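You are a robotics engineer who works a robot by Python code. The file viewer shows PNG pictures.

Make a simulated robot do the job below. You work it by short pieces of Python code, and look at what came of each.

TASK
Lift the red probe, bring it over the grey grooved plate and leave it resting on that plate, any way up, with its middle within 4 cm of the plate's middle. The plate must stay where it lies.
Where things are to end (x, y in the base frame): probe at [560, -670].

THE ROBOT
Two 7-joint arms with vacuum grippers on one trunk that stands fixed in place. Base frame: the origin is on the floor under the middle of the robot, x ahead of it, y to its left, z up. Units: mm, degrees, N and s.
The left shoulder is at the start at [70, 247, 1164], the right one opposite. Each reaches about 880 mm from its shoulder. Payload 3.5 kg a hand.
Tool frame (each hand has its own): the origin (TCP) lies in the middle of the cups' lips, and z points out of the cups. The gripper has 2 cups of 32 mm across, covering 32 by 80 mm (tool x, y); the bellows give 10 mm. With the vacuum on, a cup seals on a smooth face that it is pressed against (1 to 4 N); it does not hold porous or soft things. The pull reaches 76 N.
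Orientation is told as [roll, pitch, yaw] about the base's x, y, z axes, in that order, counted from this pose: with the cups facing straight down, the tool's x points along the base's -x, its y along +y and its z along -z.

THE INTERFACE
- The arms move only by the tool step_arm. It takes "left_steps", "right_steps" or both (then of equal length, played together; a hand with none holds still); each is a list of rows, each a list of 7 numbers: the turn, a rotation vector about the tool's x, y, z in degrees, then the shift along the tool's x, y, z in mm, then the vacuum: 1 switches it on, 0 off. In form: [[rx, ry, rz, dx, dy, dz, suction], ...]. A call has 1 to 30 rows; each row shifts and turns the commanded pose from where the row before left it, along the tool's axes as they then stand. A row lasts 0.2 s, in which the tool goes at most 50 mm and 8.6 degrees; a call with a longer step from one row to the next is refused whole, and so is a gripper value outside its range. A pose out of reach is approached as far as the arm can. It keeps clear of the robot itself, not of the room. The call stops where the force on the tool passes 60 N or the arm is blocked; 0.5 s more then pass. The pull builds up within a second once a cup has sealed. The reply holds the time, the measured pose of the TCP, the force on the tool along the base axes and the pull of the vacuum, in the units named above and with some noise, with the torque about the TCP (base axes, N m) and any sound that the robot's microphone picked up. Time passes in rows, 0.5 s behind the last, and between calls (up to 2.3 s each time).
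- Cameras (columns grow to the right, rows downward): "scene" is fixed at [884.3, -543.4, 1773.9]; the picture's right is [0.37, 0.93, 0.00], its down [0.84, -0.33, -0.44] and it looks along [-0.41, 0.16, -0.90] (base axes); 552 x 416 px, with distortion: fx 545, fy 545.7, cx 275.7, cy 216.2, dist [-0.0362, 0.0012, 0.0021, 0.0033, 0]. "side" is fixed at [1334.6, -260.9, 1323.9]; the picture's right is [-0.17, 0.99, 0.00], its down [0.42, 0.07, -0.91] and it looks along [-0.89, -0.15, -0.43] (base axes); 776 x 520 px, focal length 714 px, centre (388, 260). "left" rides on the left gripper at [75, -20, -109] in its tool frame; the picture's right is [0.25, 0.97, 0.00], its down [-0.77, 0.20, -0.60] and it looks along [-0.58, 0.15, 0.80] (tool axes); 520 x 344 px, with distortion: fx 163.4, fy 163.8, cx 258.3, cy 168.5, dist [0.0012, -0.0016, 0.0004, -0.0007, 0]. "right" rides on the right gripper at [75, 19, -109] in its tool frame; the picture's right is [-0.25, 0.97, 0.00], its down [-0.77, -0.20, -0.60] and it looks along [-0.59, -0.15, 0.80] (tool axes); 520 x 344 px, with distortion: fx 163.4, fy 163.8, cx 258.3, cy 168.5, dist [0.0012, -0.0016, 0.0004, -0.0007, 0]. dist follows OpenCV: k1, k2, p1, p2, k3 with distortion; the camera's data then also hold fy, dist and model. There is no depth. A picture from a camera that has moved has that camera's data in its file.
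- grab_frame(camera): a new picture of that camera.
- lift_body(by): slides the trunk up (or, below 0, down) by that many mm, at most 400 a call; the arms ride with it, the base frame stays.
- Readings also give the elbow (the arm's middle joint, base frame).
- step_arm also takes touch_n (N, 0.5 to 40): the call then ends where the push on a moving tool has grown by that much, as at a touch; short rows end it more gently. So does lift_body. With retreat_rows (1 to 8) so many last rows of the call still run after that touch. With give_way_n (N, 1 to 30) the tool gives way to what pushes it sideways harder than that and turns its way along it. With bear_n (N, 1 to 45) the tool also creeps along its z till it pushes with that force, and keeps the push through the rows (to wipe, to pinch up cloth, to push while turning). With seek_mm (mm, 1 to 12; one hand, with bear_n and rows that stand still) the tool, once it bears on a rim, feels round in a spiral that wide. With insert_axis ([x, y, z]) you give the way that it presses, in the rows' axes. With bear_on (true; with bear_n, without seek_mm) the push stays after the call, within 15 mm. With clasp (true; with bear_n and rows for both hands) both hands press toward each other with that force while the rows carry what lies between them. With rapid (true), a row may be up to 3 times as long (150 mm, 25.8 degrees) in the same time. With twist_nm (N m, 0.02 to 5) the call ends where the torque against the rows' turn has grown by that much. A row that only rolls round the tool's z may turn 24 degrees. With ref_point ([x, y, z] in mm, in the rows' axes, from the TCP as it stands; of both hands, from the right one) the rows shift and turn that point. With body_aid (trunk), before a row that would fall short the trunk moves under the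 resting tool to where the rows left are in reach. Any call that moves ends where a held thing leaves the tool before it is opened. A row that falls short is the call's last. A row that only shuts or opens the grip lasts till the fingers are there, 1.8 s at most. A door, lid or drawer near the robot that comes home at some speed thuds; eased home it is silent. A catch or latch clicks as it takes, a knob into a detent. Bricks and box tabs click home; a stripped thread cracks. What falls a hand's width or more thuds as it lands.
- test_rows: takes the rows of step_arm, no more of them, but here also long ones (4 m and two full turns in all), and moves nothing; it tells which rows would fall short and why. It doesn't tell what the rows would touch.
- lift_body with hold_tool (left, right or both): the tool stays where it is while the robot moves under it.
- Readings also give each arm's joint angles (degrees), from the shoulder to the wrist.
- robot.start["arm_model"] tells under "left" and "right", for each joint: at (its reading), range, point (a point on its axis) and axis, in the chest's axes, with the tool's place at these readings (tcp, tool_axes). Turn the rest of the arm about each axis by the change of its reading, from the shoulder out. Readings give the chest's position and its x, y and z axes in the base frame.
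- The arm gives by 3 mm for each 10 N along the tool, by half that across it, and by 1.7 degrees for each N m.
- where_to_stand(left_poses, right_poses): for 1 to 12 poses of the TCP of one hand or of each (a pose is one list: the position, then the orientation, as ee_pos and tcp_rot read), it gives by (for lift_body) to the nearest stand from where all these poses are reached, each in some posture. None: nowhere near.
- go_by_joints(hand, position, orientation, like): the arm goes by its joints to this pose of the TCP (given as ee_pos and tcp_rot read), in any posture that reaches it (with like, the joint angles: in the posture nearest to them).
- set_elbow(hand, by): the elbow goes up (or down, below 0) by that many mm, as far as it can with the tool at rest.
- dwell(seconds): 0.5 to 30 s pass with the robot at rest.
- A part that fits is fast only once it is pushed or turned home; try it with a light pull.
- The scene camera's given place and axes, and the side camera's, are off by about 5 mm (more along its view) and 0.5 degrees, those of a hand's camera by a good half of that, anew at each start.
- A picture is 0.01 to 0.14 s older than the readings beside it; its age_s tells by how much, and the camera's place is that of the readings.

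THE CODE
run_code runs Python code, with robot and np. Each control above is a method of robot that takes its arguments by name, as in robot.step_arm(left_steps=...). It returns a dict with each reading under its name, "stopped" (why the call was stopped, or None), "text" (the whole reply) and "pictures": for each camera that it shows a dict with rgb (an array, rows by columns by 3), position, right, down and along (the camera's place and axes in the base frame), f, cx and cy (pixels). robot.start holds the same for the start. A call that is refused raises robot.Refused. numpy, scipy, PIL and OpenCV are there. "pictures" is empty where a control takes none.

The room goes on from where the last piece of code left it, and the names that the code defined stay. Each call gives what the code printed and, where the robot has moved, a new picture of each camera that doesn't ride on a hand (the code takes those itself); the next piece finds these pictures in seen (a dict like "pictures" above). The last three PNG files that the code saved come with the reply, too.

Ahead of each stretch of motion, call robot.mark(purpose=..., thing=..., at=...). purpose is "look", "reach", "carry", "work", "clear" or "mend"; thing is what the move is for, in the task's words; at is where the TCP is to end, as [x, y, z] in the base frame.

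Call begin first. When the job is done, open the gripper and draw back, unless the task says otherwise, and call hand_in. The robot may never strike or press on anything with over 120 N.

Request:
begin()

```text
The code runs in /workdir/runs/start0.
time_s: 0.0
left_ee_pos: [524.8, -67.8, 1141.4]
left_tcp_rot: [0.0, 0.1, 0.0]
left_contact_force: [-0.2, 0.4, -0.4]
left_torque: [0.0, 0.01, -0.01]
left_pull: 0.0
left_joint angles: [140.2, -14.5, 50.6, 71.3, 52.3, -62.0, -0.3]
left_elbow: [304.2, 133.4, 1412.9]
right_ee_pos: [285.5, -423.6, 1088.6]
right_tcp_rot: [0.0, 0.0, -0.1]
right_contact_force: [0.0, -0.9, -0.2]
right_torque: [-0.01, -0.01, 0.0]
right_pull: 0.0
right_joint angles: [162.2, -12.5, -59.0, 138.8, -28.2, -38.7, -38.7]
right_elbow: [193.7, -198.6, 1497.6]
trunk travel left (down, up): [-660.0, 180.0]
chest position: [0.5, -1.9, 1164.8]
chest axes: [[1.0, 0.0002, -0.0001], [-0.0002, 1.0, 0.0001], [0.0001, -0.0001, 1.0]]
at 0 s; pictures: scene, side
```

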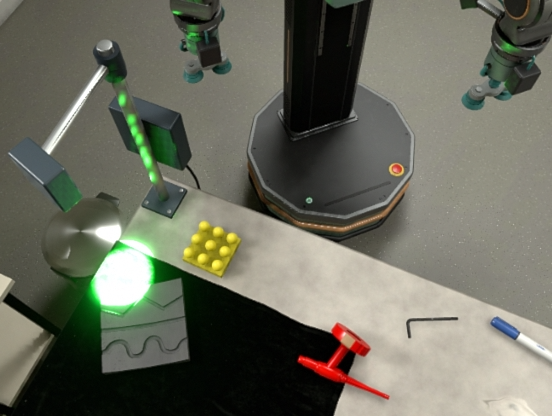

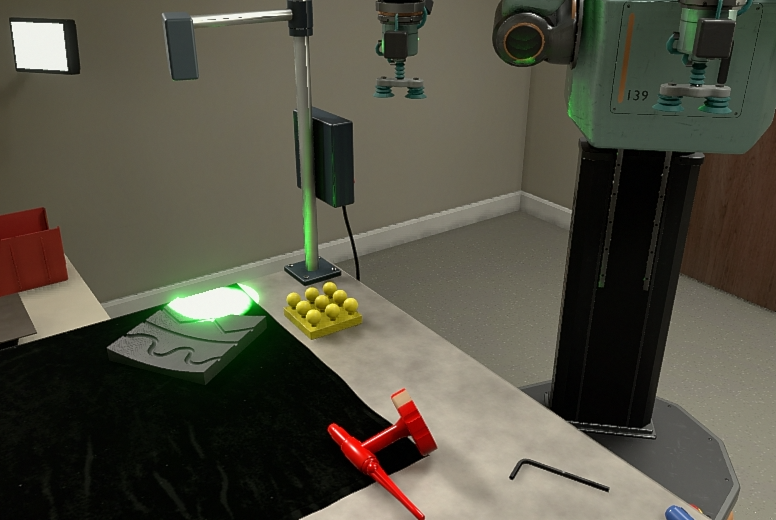

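```python
from PIL import Image
import cv2
print(robot.start.keys())
P=robot.start['pictures']
for k,v in P.items():
    print(k,{a:b for a,b in v.items() if a!='rgb'})
def crop(im,box,s,name):
    Image.fromarray(im).crop(box).resize((int((box[2]-box[0])*s),int((box[3]-box[1])*s)),Image.BICUBIC).save(name)
crop(P['scene']['rgb'],(280,305,410,415),8,'a.png')
crop(P['side']['rgb'],(310,375,460,520),7,'b.png')
print(robot.start['arm_model'])
```

```text
dict_keys(['stopped', 'text', 'time_s', 'left_ee_pos', 'left_tcp_rot', 'left_contact_force', 'left_torque', 'left_pull', 'left_joint angles', 'left_elbow', 'right_ee_pos', 'right_tcp_rot', 'right_contact_force', 'right_torque', 'right_pull', 'right_joint angles', 'right_elbow', 'trunk travel left (down, up)', 'chest position', 'chest axes', 'pictures', 'arm_model'])
scene {'position': array([ 884.3, -543.4, 1773.9]), 'right': array([0.3651, 0.931 , 0.    ]), 'down': array([ 0.8351, -0.3275, -0.4421]), 'along': array([-0.4116,  0.1614, -0.897 ]), 'f': 545.0, 'cx': 275.7, 'cy': 216.2, 'fy': 545.7, 'dist': array([-0.0362,  0.0012,  0.0021,  0.0033,  0.    ]), 'model': 'radial', 'age_s': 0.087}
right {'position': array([ 211.3, -404.9, 1198.7]), 'right': array([2.505e-01, 9.681e-01, 1.000e-04]), 'down': array([ 0.7717, -0.1998,  0.6038]), 'along': array([ 0.5846, -0.1512, -0.7972]), 'f': 163.4, 'cx': 258.3, 'cy': 168.5, 'fy': 163.8, 'dist': array([ 0.0012, -0.0016,  0.0004, -0.0007,  0.    ]), 'model': 'radial', 'age_s': 0.094}
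left {'position': array([ 450.6,  -86.3, 1248.8]), 'right': array([-0.254 ,  0.9672,  0.0011]), 'down': array([0.7709, 0.2018, 0.6041]), 'along': array([ 0.584 ,  0.1543, -0.7969]), 'f': 163.4, 'cx': 258.3, 'cy': 168.5, 'fy': 163.8, 'dist': array([ 0.0012, -0.0016,  0.0004, -0.0007,  0.    ]), 'model': 'radial', 'age_s': 0.096}
side {'position': array([1334.6, -260.9, 1323.9]), 'right': array([-0.1661,  0.9861,  0.    ]), 'down': array([ 0.4195,  0.0707, -0.905 ]), 'along': array([-0.8924, -0.1503, -0.4254]), 'f': 714.3, 'cx': 388.0, 'cy': 260.0, 'age_s': 0.094}
{'left': {'at': [140.21, -14.53, 50.6, 71.31, 52.33, -61.96, -0.27], 'range': [[-66.0, 170.0], [-23.0, 147.0], [-147.0, 147.0], [2.0, 144.0], [-84.0, 84.0], [-115.0, 115.0], [-172.0, 172.0]], 'point': [[69.9, 174.4, 0.1], [69.9, 246.9, 0.0], [136.2, 220.0, 79.8], [302.4, 134.1, 248.6], [456.1, -67.9, 202.4], [524.7, -67.6, 165.9], [524.7, -67.6, 110.9]], 'axis': [[0.0, -1.0, 0.0001], [-0.7685, 0.0001, 0.6398], [-0.6194, 0.2507, -0.744], [0.6957, 0.6144, -0.3722], [0.4701, 0.0023, 0.8826], [0.0048, -1.0, 0.0], [0.0001, 0.0, 1.0]], 'slides': [False, False, False, False, False, False, False], 'tcp': [524.7, -67.6, -24.1], 'tool_axes': [[-1.0, -0.0002, 0.0001], [-0.0002, 1.0, 0.0], [-0.0001, 0.0, -1.0]]}, 'right': {'at': [162.16, -12.46, -59.0, 138.81, -28.21, -38.71, -38.73], 'range': [[-66.0, 170.0], [-23.0, 147.0], [-147.0, 147.0], [2.0, 144.0], [-84.0, 84.0], [-115.0, 115.0], [-172.0, 172.0]], 'point': [[69.9, -174.0, 0.1], [69.9, -246.6, 0.1], [101.9, -223.4, 99.7], [193.7, -195.4, 332.7], [247.2, -393.3, 176.2], [285.2, -423.7, 115.6], [285.2, -423.7, 60.6]], 'axis': [[0.0, -1.0, 0.0001], [0.9519, 0.0, -0.3063], [0.2991, 0.2159, 0.9295], [0.7819, 0.5029, -0.3684], [-0.6086, 0.4877, -0.6259], [-0.6252, -0.7805,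 -0.0003], [0.0008, -0.0003, -1.0]], 'slides': [False, False, False, False, False, False, False], 'tcp': [285.3, -423.8, -74.4], 'tool_axes': [[-1.0, -0.0006, -0.0008], [-0.0006, 1.0, -0.0003], [0.0008, -0.0003, -1.0]]}}
at 0 s; pictures: a.png, b.png
```

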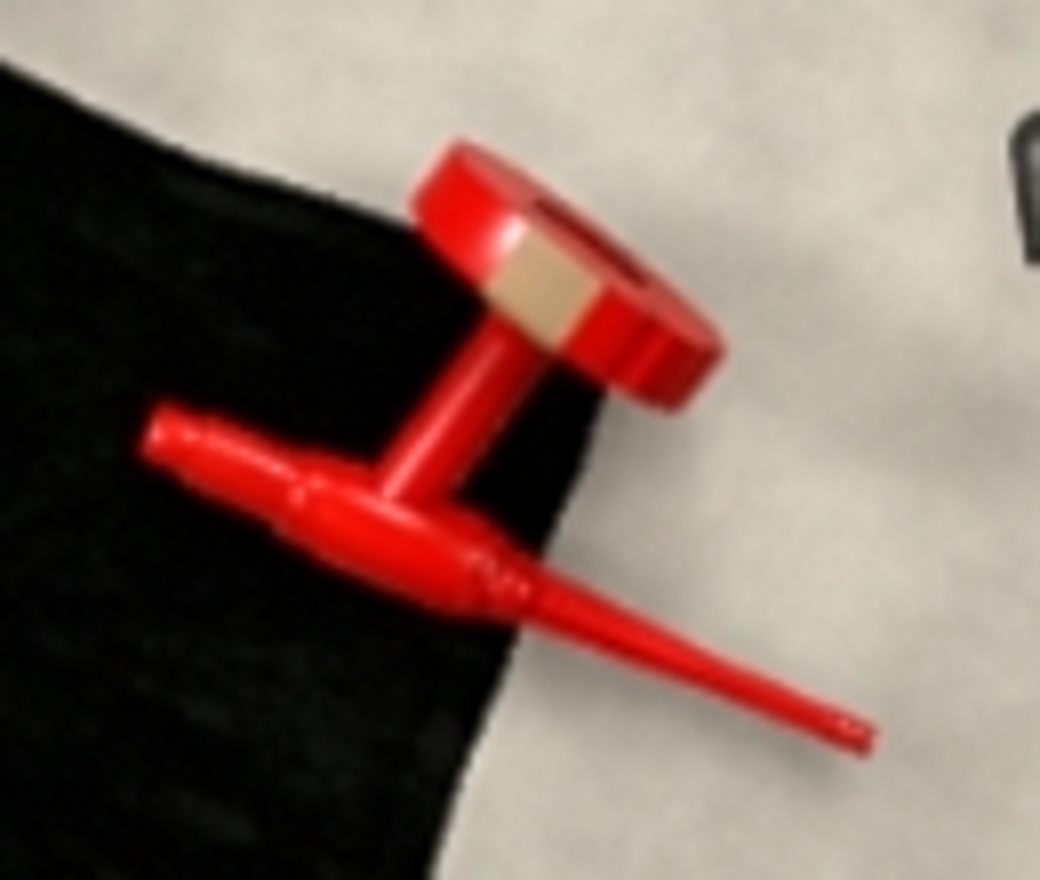

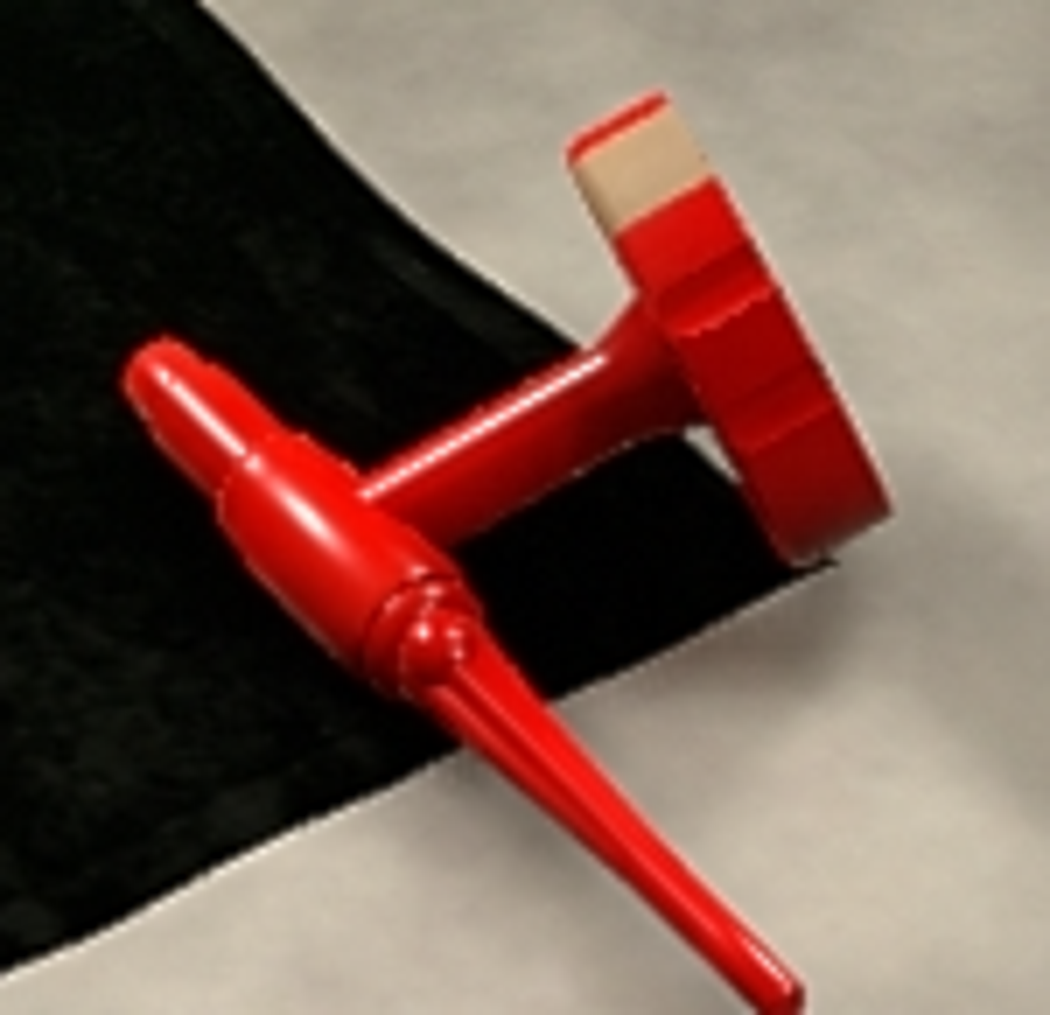

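```python
def ray(c,u,v):
    K=np.array([[c['f'],0,c['cx']],[0,c.get('fy',c['f']),c['cy']],[0,0,1.]])
    d=np.array(c.get('dist',np.zeros(5)),float)
    p=cv2.undistortPoints(np.array([[[u,v]]],float),K,d)[0,0]
    r=p[0]*np.array(c['right'])+p[1]*np.array(c['down'])+np.array(c['along'])
    return np.array(c['position'],float),r/np.linalg.norm(r)
def proj(c,X):
    X=np.atleast_2d(X).astype(float)-c['position']
    R=np.array([c['right'],c['down'],c['along']])
    K=np.array([[c['f'],0,c['cx']],[0,c.get('fy',c['f']),c['cy']],[0,0,1.]])
    d=np.array(c.get('dist',np.zeros(5)),float)
    return cv2.projectPoints(X@R.T,np.zeros(3),np.zeros(3),K,d)[0][:,0]
def tri(*rs):
    A=np.zeros((3,3));b=np.zeros(3)
    for o,d in rs:
        M=np.eye(3)-np.outer(d,d);A+=M;b+=M@o
    X=np.linalg.solve(A,b)
    return X.round(1),[round(float(np.linalg.norm(np.cross(X-o,d))),1) for o,d in rs]
def onz(c,u,v,z):
    o,d=ray(c,u,v);return (o+d*(z-o[2])/d[2]).round(1)
S=P['scene'];D=P['side']
def a(u,v): return ray(S,280+u/8-.5,305+v/8-.5)
def b(u,v): return ray(D,310+u/7-.5,375+v/7-.5)
print('tape',tri(a(531,230),b(668,103)),tri(a(485,290),b(574,168)),tri(a(598,285),b(712,175)),tri(a(555,348),b(615,233)))
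print('tip',tri(a(870,742),b(785,1000)))
print('butt',tri(a(155,432),b(155,370)))
print('junction',tri(a(395,525),b(340,540)))
print('cloth corner?',tri(a(600,385),b(835,565)))
for k in ['left','right']:
    crop(P[k]['rgb'],(0,0,520,344),2,k+'.png')
crop(P['scene']['rgb'],(0,0,552,416),2.5,'a.png')
```

```text
tape (array([ 715.6, -349.9,  878. ]), [3.0, 3.0]) (array([ 722.1, -362.8,  869.4]), [2.6, 2.6]) (array([ 730.8, -341.3,  876.7]), [3.3, 3.3]) (array([ 738.5, -354.2,  870.4]), [2.8, 2.8])
tip (array([ 829.6, -316.2,  815.9]), [2.6, 2.6])
butt (array([ 714.6, -431.7,  816.5]), [2.8, 2.8])
junction (array([ 752.6, -392.7,  819.8]), [1.8, 1.8])
cloth corner? (array([ 737. , -327.8,  807.9]), [10.7, 10.7])
at 0 s; pictures: left.png, right.png, a.png
```

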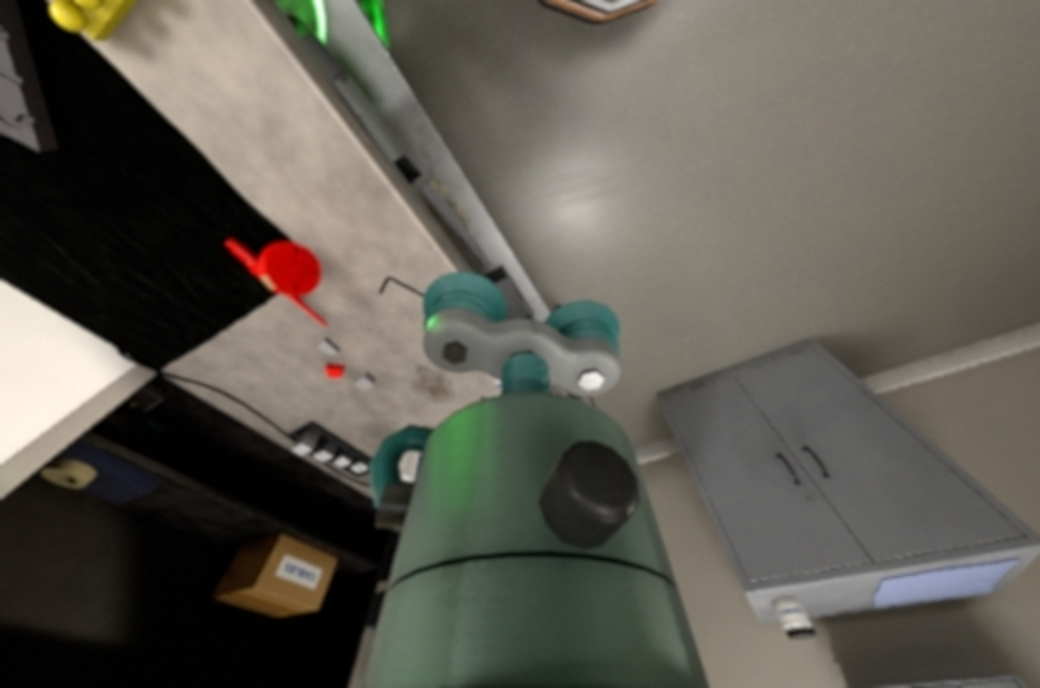

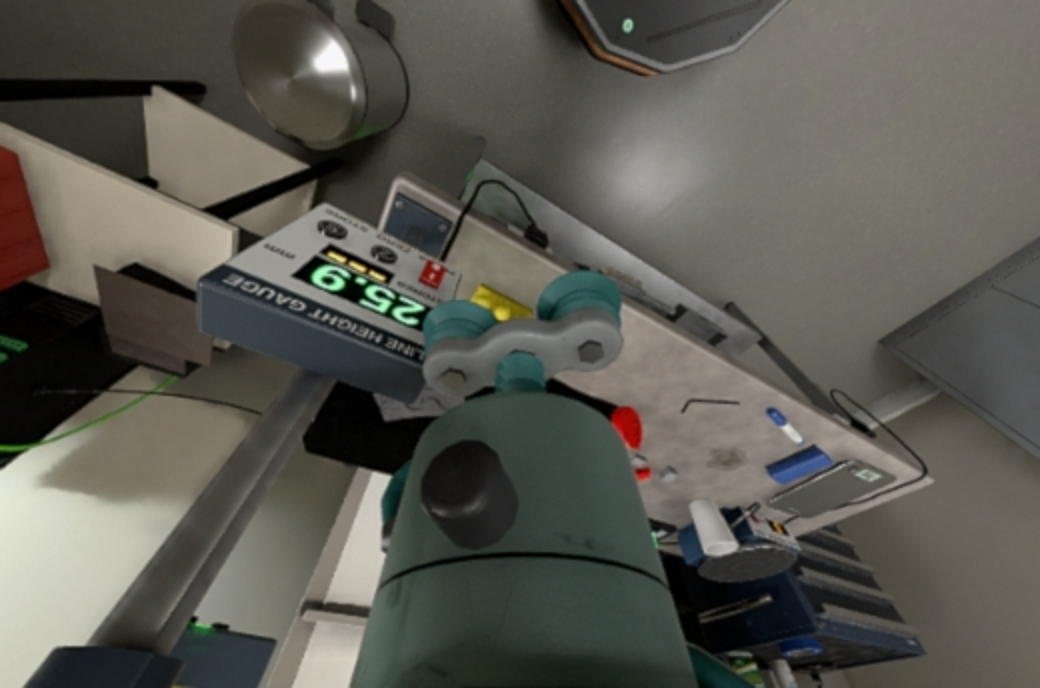

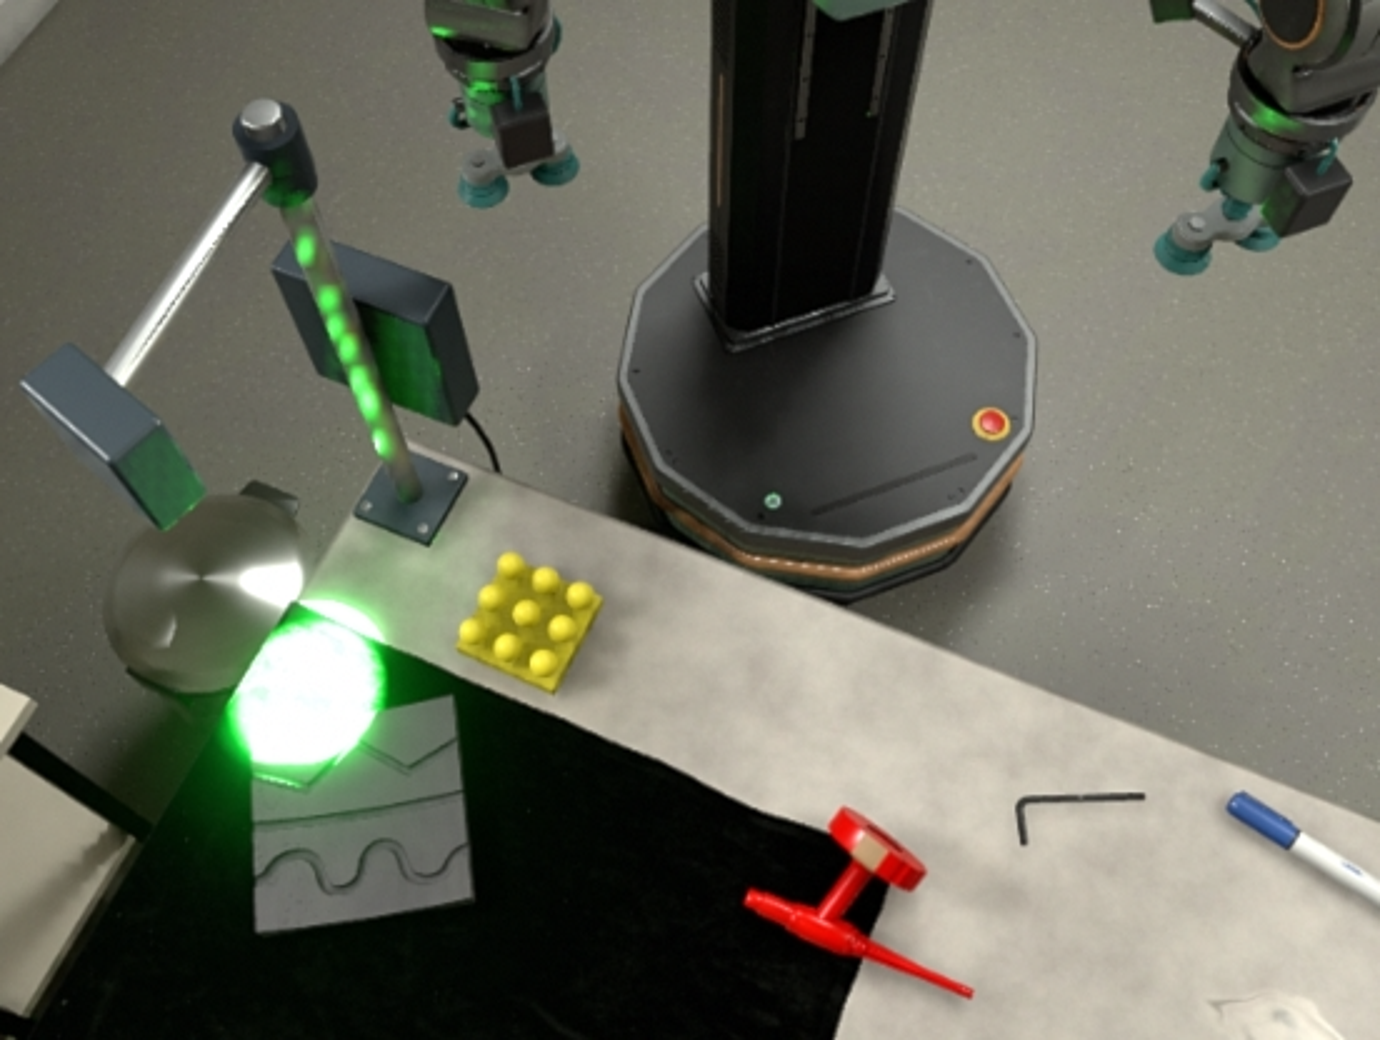

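```python
def avg(cam,n=8):
    fs=[robot.grab_frame(camera=cam) for i in range(n)]
    c=dict(fs[-1]['pictures'][cam])
    c['rgb']=np.mean([f['pictures'][cam]['rgb'].astype(float) for f in fs],0).round().astype(np.uint8)
    return c
A0={k:avg(k) for k in ['left','right','scene','side']}
crop(A0['left']['rgb'],(105,105,175,170),14,'a.png')
crop(A0['right']['rgb'],(290,190,340,250),14,'b.png')
crop(A0['side']['rgb'],(90,250,380,400),4,'c.png')
print(robot.grab_frame(camera='left')['text'])
```

```text
taken
at 0 s; pictures: a.png, b.png, c.png
```

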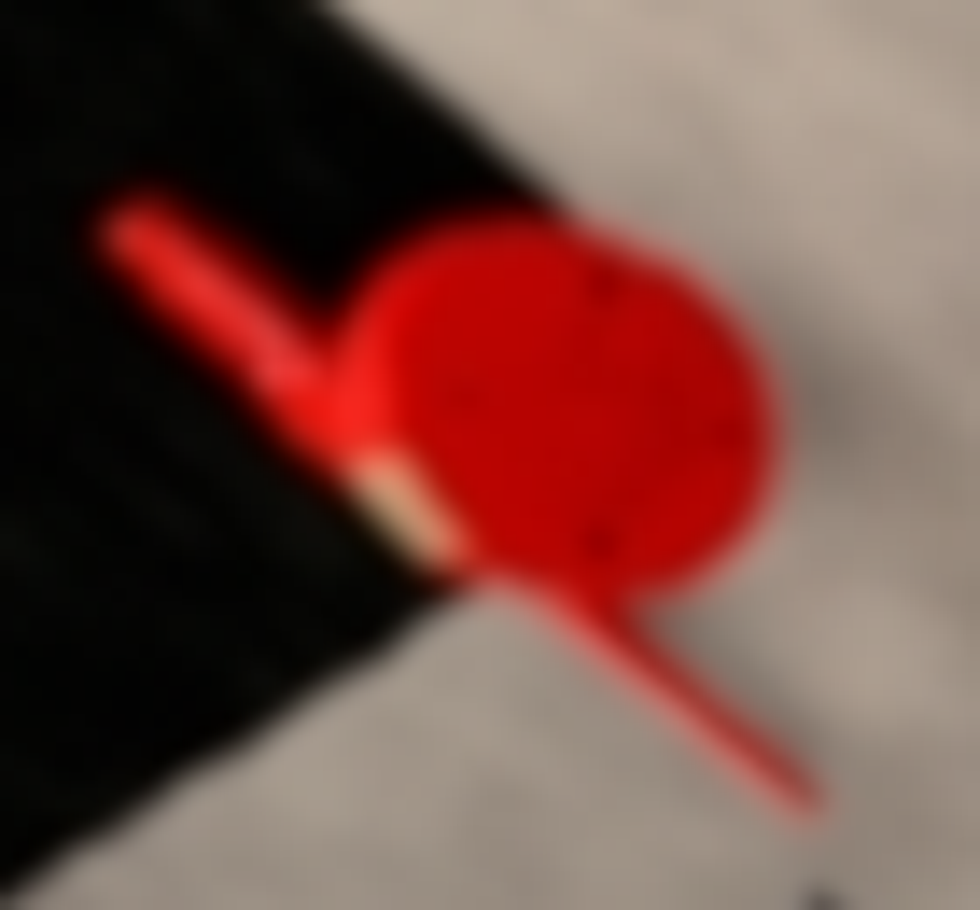

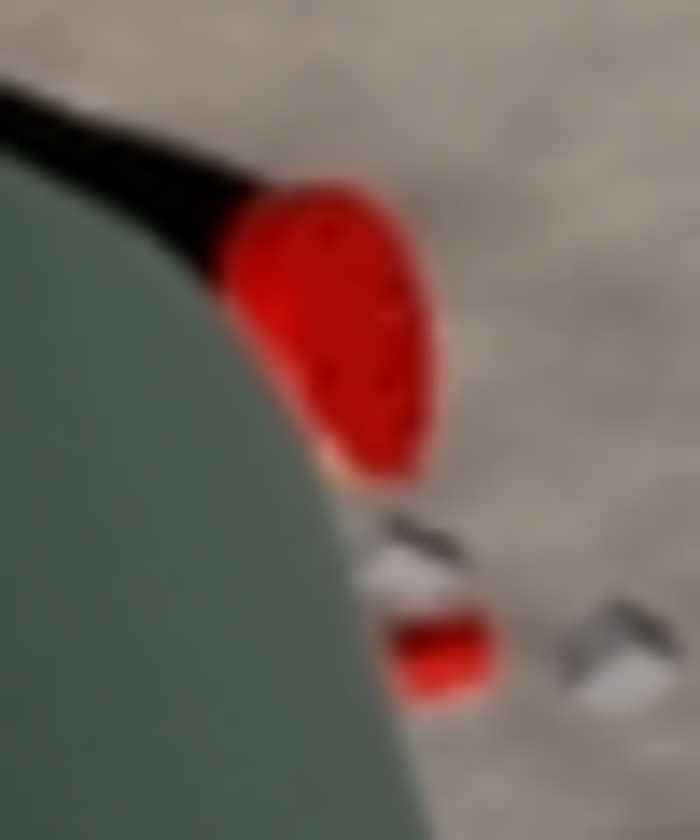

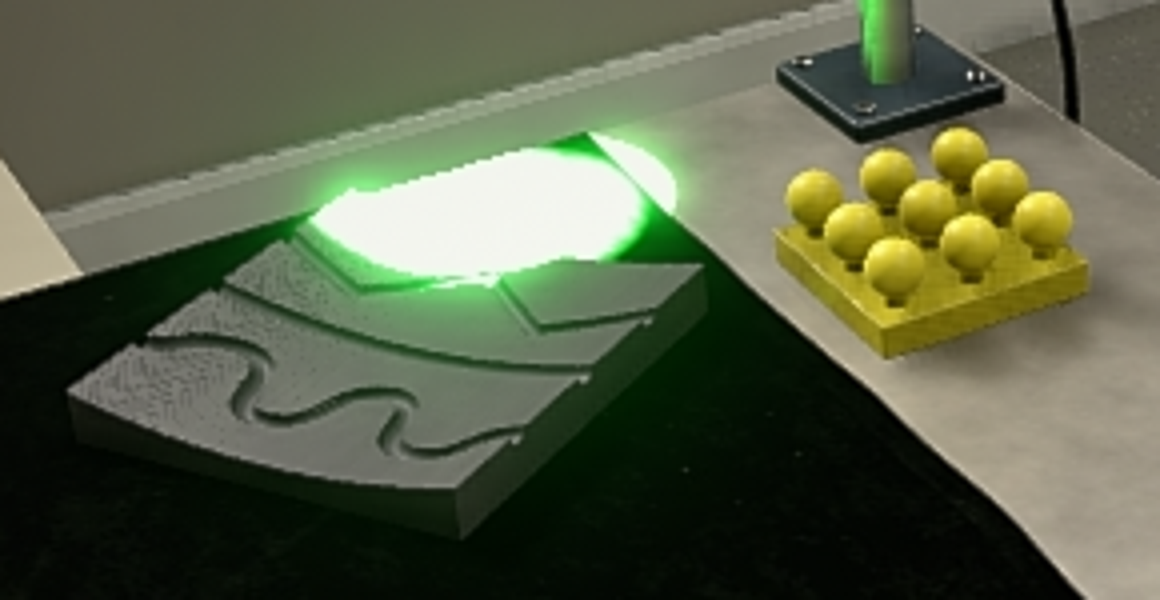

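```python
def cropg(im,box,s,name,gamma=1.0,step=10):
    from PIL import ImageDraw
    x=(255*(im/255.)**gamma).astype(np.uint8)
    I=Image.fromarray(x).crop(box).resize((int((box[2]-box[0])*s),int((box[3]-box[1])*s)),Image.BICUBIC)
    d=ImageDraw.Draw(I)
    for u in range((box[0]//step+1)*step,box[2],step):
        X=(u+.5-box[0])*s;d.line([X,0,X,8],fill=(0,255,255));d.text((X+2,8),str(u),fill=(0,255,255))
    for v in range((box[1]//step+1)*step,box[3],step):
        Y=(v+.5-box[1])*s;d.line([0,Y,8,Y],fill=(0,255,255));d.text((10,Y-4),str(v),fill=(0,255,255))
    I.save(name);return I
cropg(A0['scene']['rgb'],(0,20,260,390),3.5,'a.png',0.8,20)
cropg(A0['side']['rgb'],(140,0,460,300),4,'b.png',0.8,20)
cropg(A0['scene']['rgb'],(322,315,377,365),20,'c.png',1,5)
```

```text
at 0 s; pictures: a.png, b.png, c.png
```

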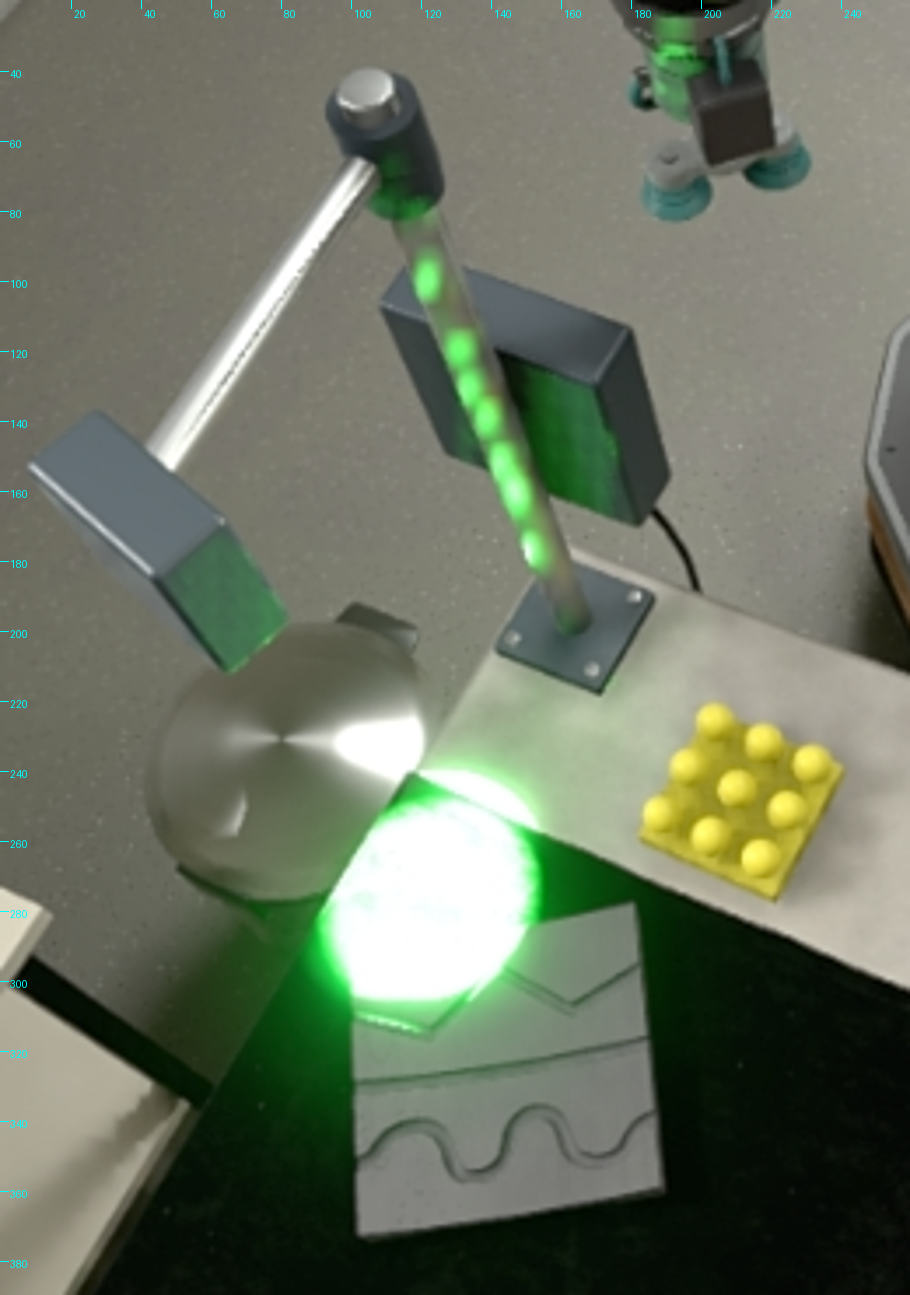

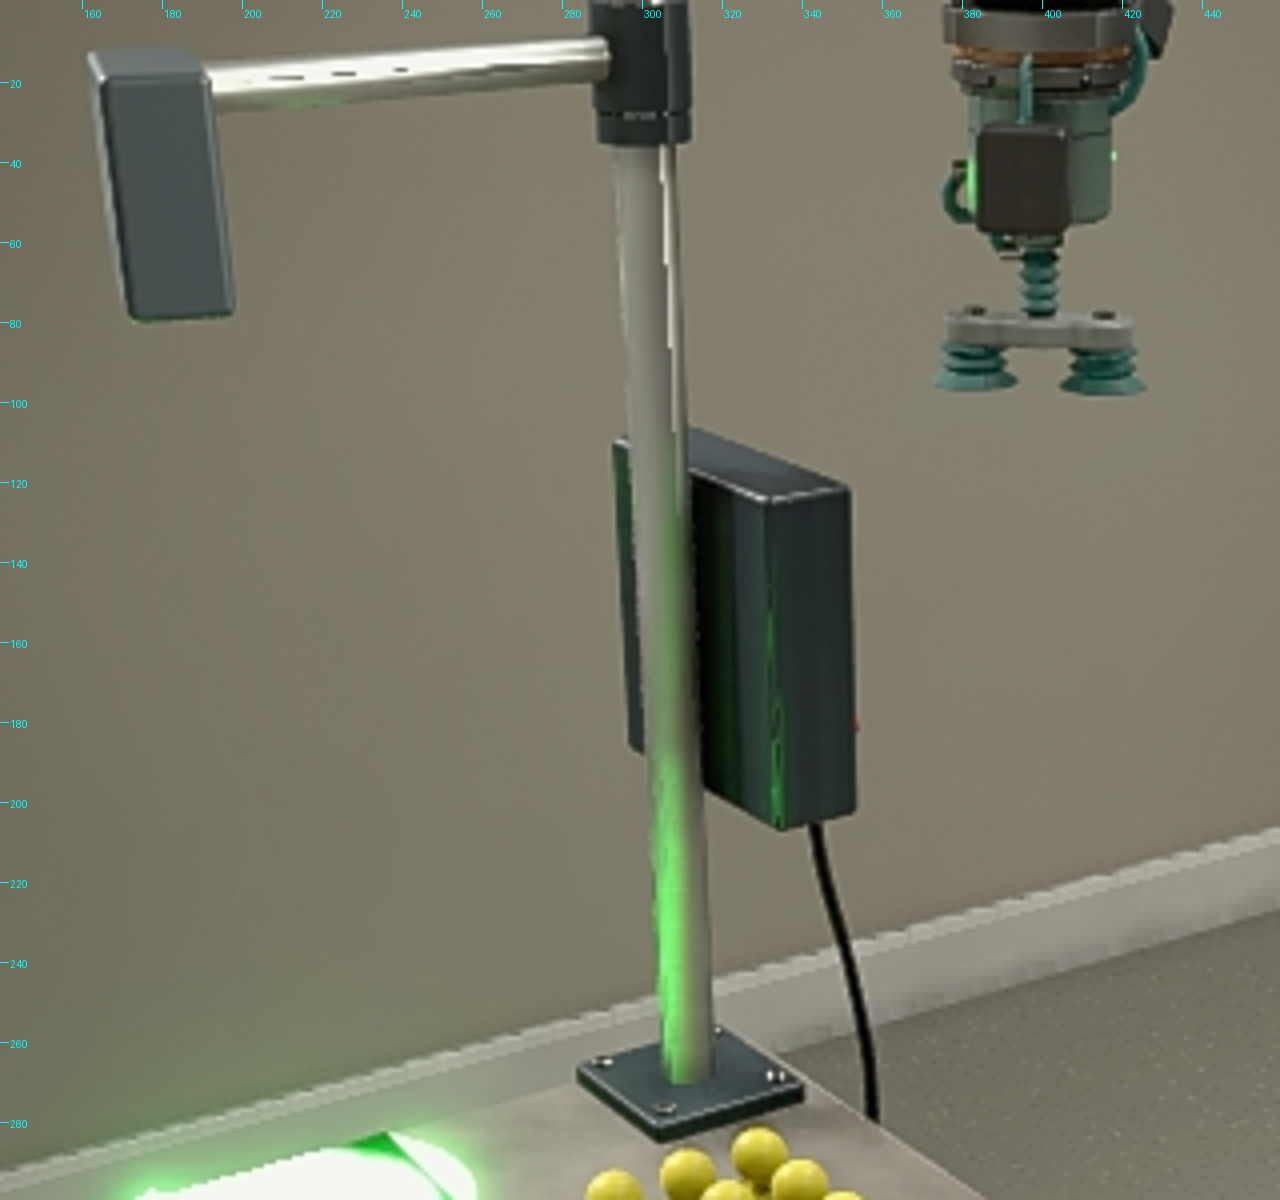

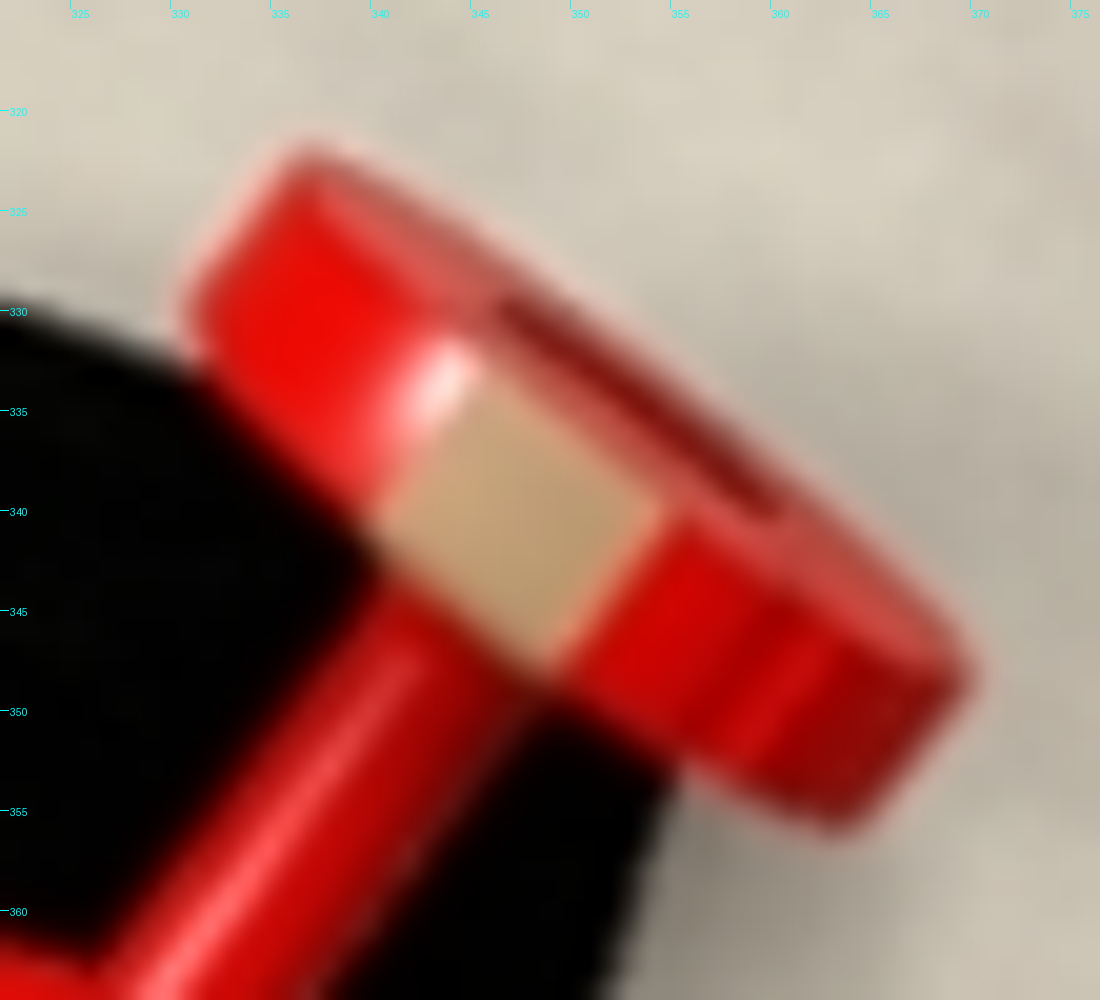

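```python
def px(box,s):
    return lambda X,Y:(box[0]+X/s-.5,box[1]+Y/s-.5)
sa=px((0,20),3.5); sb=px((140,0),4); sc=px((90,250),4)
def T(n,p,q): 
    r=tri(ray(S,*p),ray(D,*q));print(n,r);return r[0]
T('cupR-',sa(677,195),sb(975,381));T('cupR+',sa(777,163),sb(1103,385))
T('post base',sa(570,620),sb(688,1075))
T('arm root',sa(365,172),sb(605,58))
T('arm end',sa(158,460),sb(205,85))
T('head top c1',sa(157,578),sb(105,80));T('head top c2',sa(224,521),sb(208,76))
T('head bot c1',sa(228,672),sb(130,320));T('head bot c2',sa(289,618),sb(234,315))
T('head top c3',sa(30,466),sb(89,54))
T('disp top c1',sa(597,386),sb(768,500));T('disp top c2',sa(631,328),sb(850,487));T('disp top c3',sa(382,303),sb(613,441))
T('disp bot c1',sa(640,526),sb(780,830))
pA=T('plate A',sa(635,903),sc(703,265));pB=T('plate B',sa(664,1190),sc(457,489));pC=T('plate C',sa(359,1238),sc(68,392))
print((pA+pC)/2,np.linalg.norm(pA-pB),np.linalg.norm(pC-pB))
T('ball',sa(737,788),sc(928,207))
cropg(A0['scene']['rgb'],(390,0,552,130),7,'a.png',0.8,10)
cropg(A0['side']['rgb'],(630,0,776,130),7,'b.png',0.8,10)
cropg(A0['left']['rgb'],(0,0,230,180),5,'c.png',0.7,10)
```

```text
cupR- (array([ 286.3, -448.7, 1093.2]), [4.3, 4.3])
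cupR+ (array([ 285.7, -400.3, 1093.4]), [3.7, 3.7])
post base (array([ 317.5, -563.1,  812.8]), [3.8, 3.8])
arm root (array([ 331.6, -571.9, 1209.9]), [5.5, 5.5])
arm end (array([ 435.8, -671.9, 1211.8]), [4.3, 4.3])
head top c1 (array([ 489.2, -679.4, 1219.4]), [4.0, 4.0])
head top c2 (array([ 475.1, -653.1, 1219.3]), [4.5, 4.5])
head bot c1 (array([ 488.7, -680.5, 1147.8]), [3.2, 3.2])
head bot c2 (array([ 473.8, -653.6, 1147.2]), [4.2, 4.2])
head top c3 (array([ 428. , -713.4, 1219.9]), [3.7, 3.7])
disp top c1 (array([ 352.8, -512.2, 1062.8]), [3.8, 3.8])
disp top c2 (array([ 326.5, -488.1, 1061.8]), [4.1, 4.1])
disp top c3 (array([ 269.7, -593.6, 1061.8]), [3.0, 3.0])
disp bot c1 (array([ 350.6, -511.8,  935.8]), [3.2, 3.2])
plate A (array([ 501. , -578.9,  825.3]), [2.7, 2.7])
plate B (array([ 648.9, -609. ,  826.6]), [3.4, 3.4])
plate C (array([ 617. , -755.7,  826.5]), [3.5, 3.5])
[ 559.  -667.3  825.9] 150.9374373705874 150.12831178695112
ball (array([ 461.8, -507.8,  833.7]), [3.2, 3.2])
at 0 s; pictures: a.png, b.png, c.png
```

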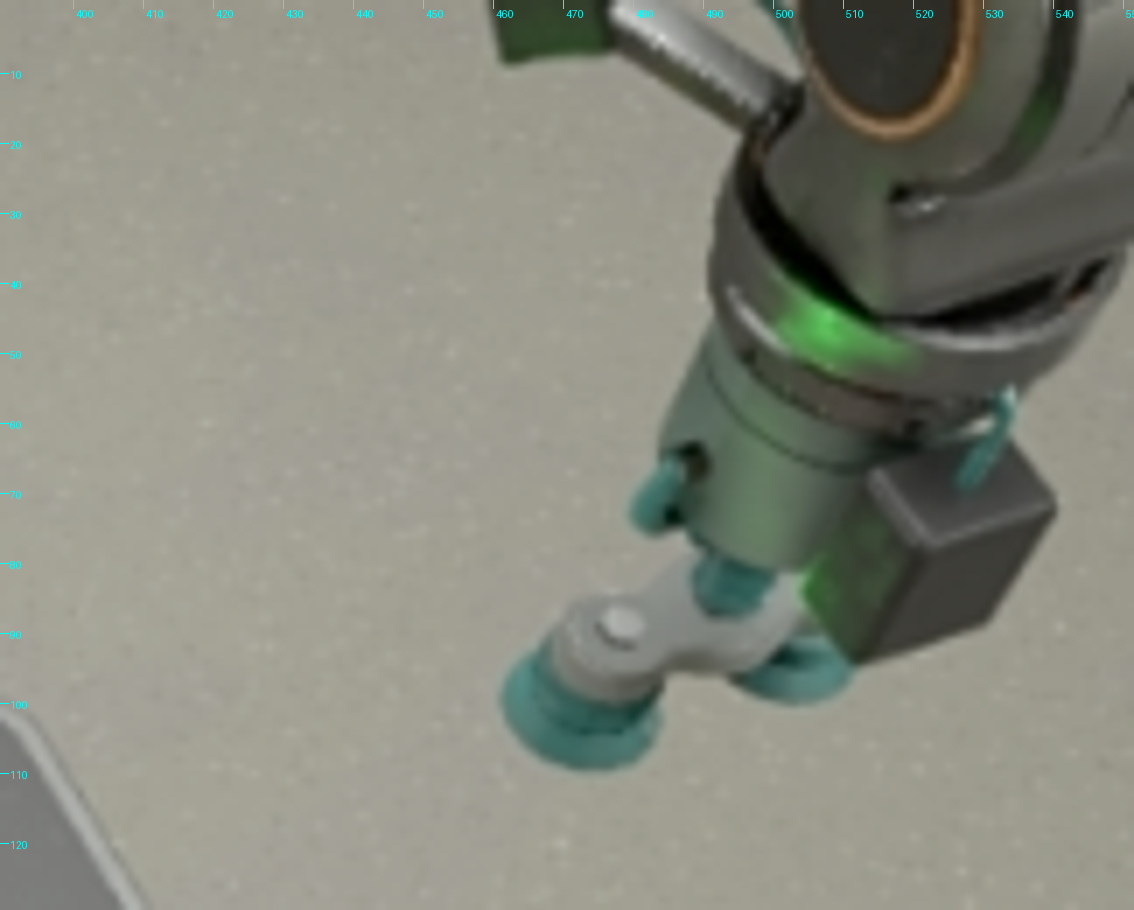

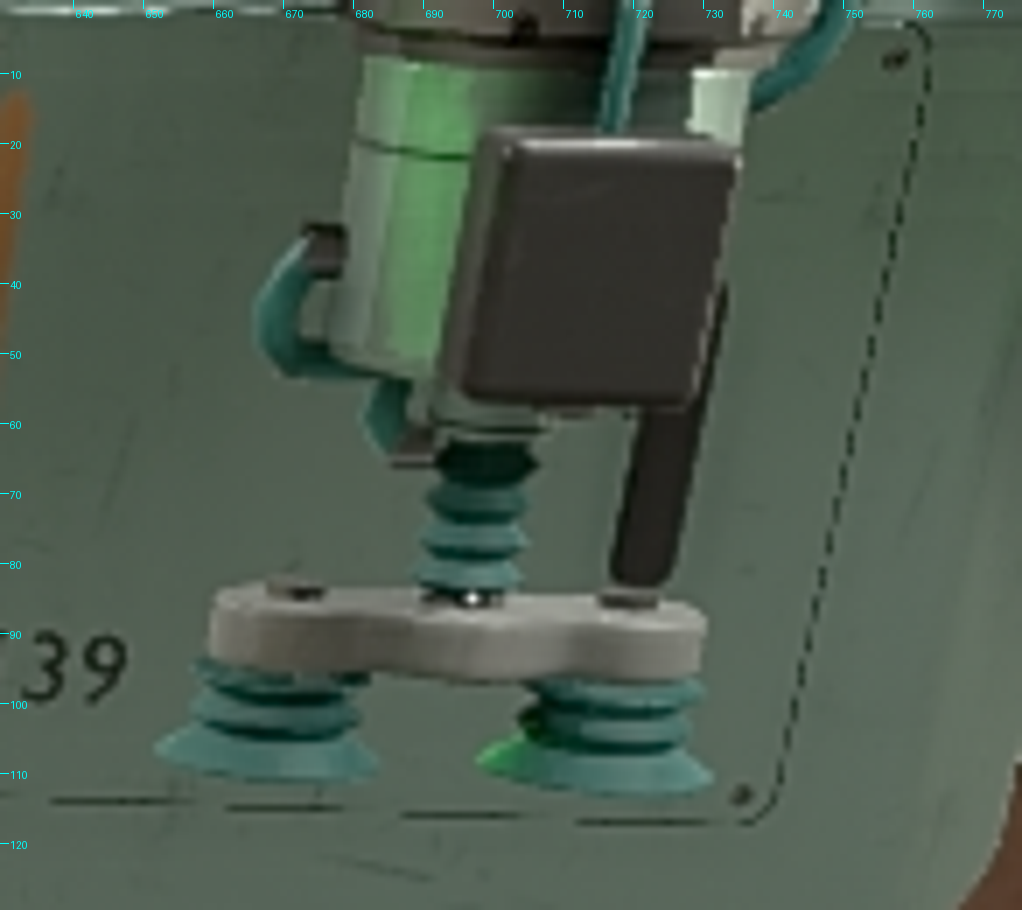

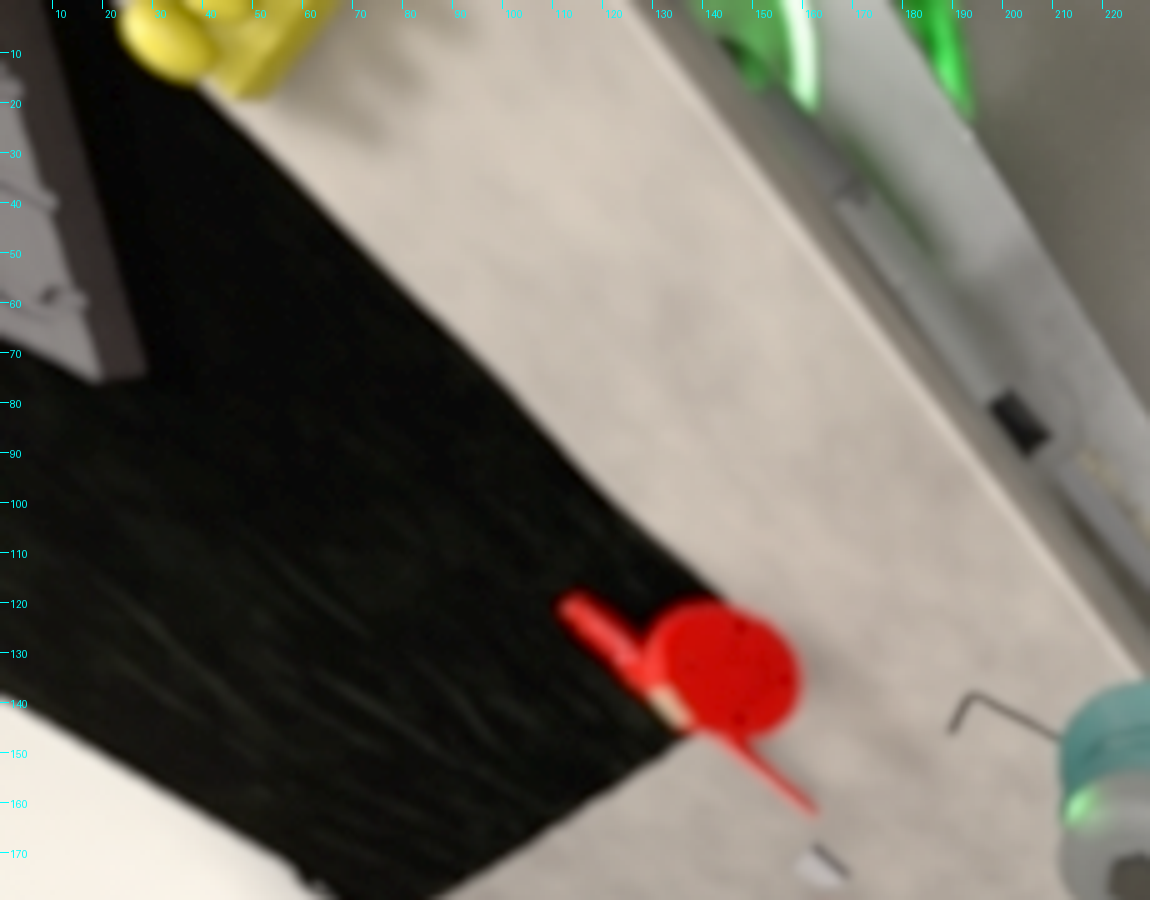

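```python
cropg(A0['scene']['rgb'],(390,295,552,365),7,'a.png',1,10)
cropg(A0['side']['rgb'],(495,440,720,520),5,'b.png',1,10)
cropg(A0['right']['rgb'],(90,80,420,260),4,'c.png',0.8,10)
```

```text
at 0 s; pictures: a.png, b.png, c.png
```

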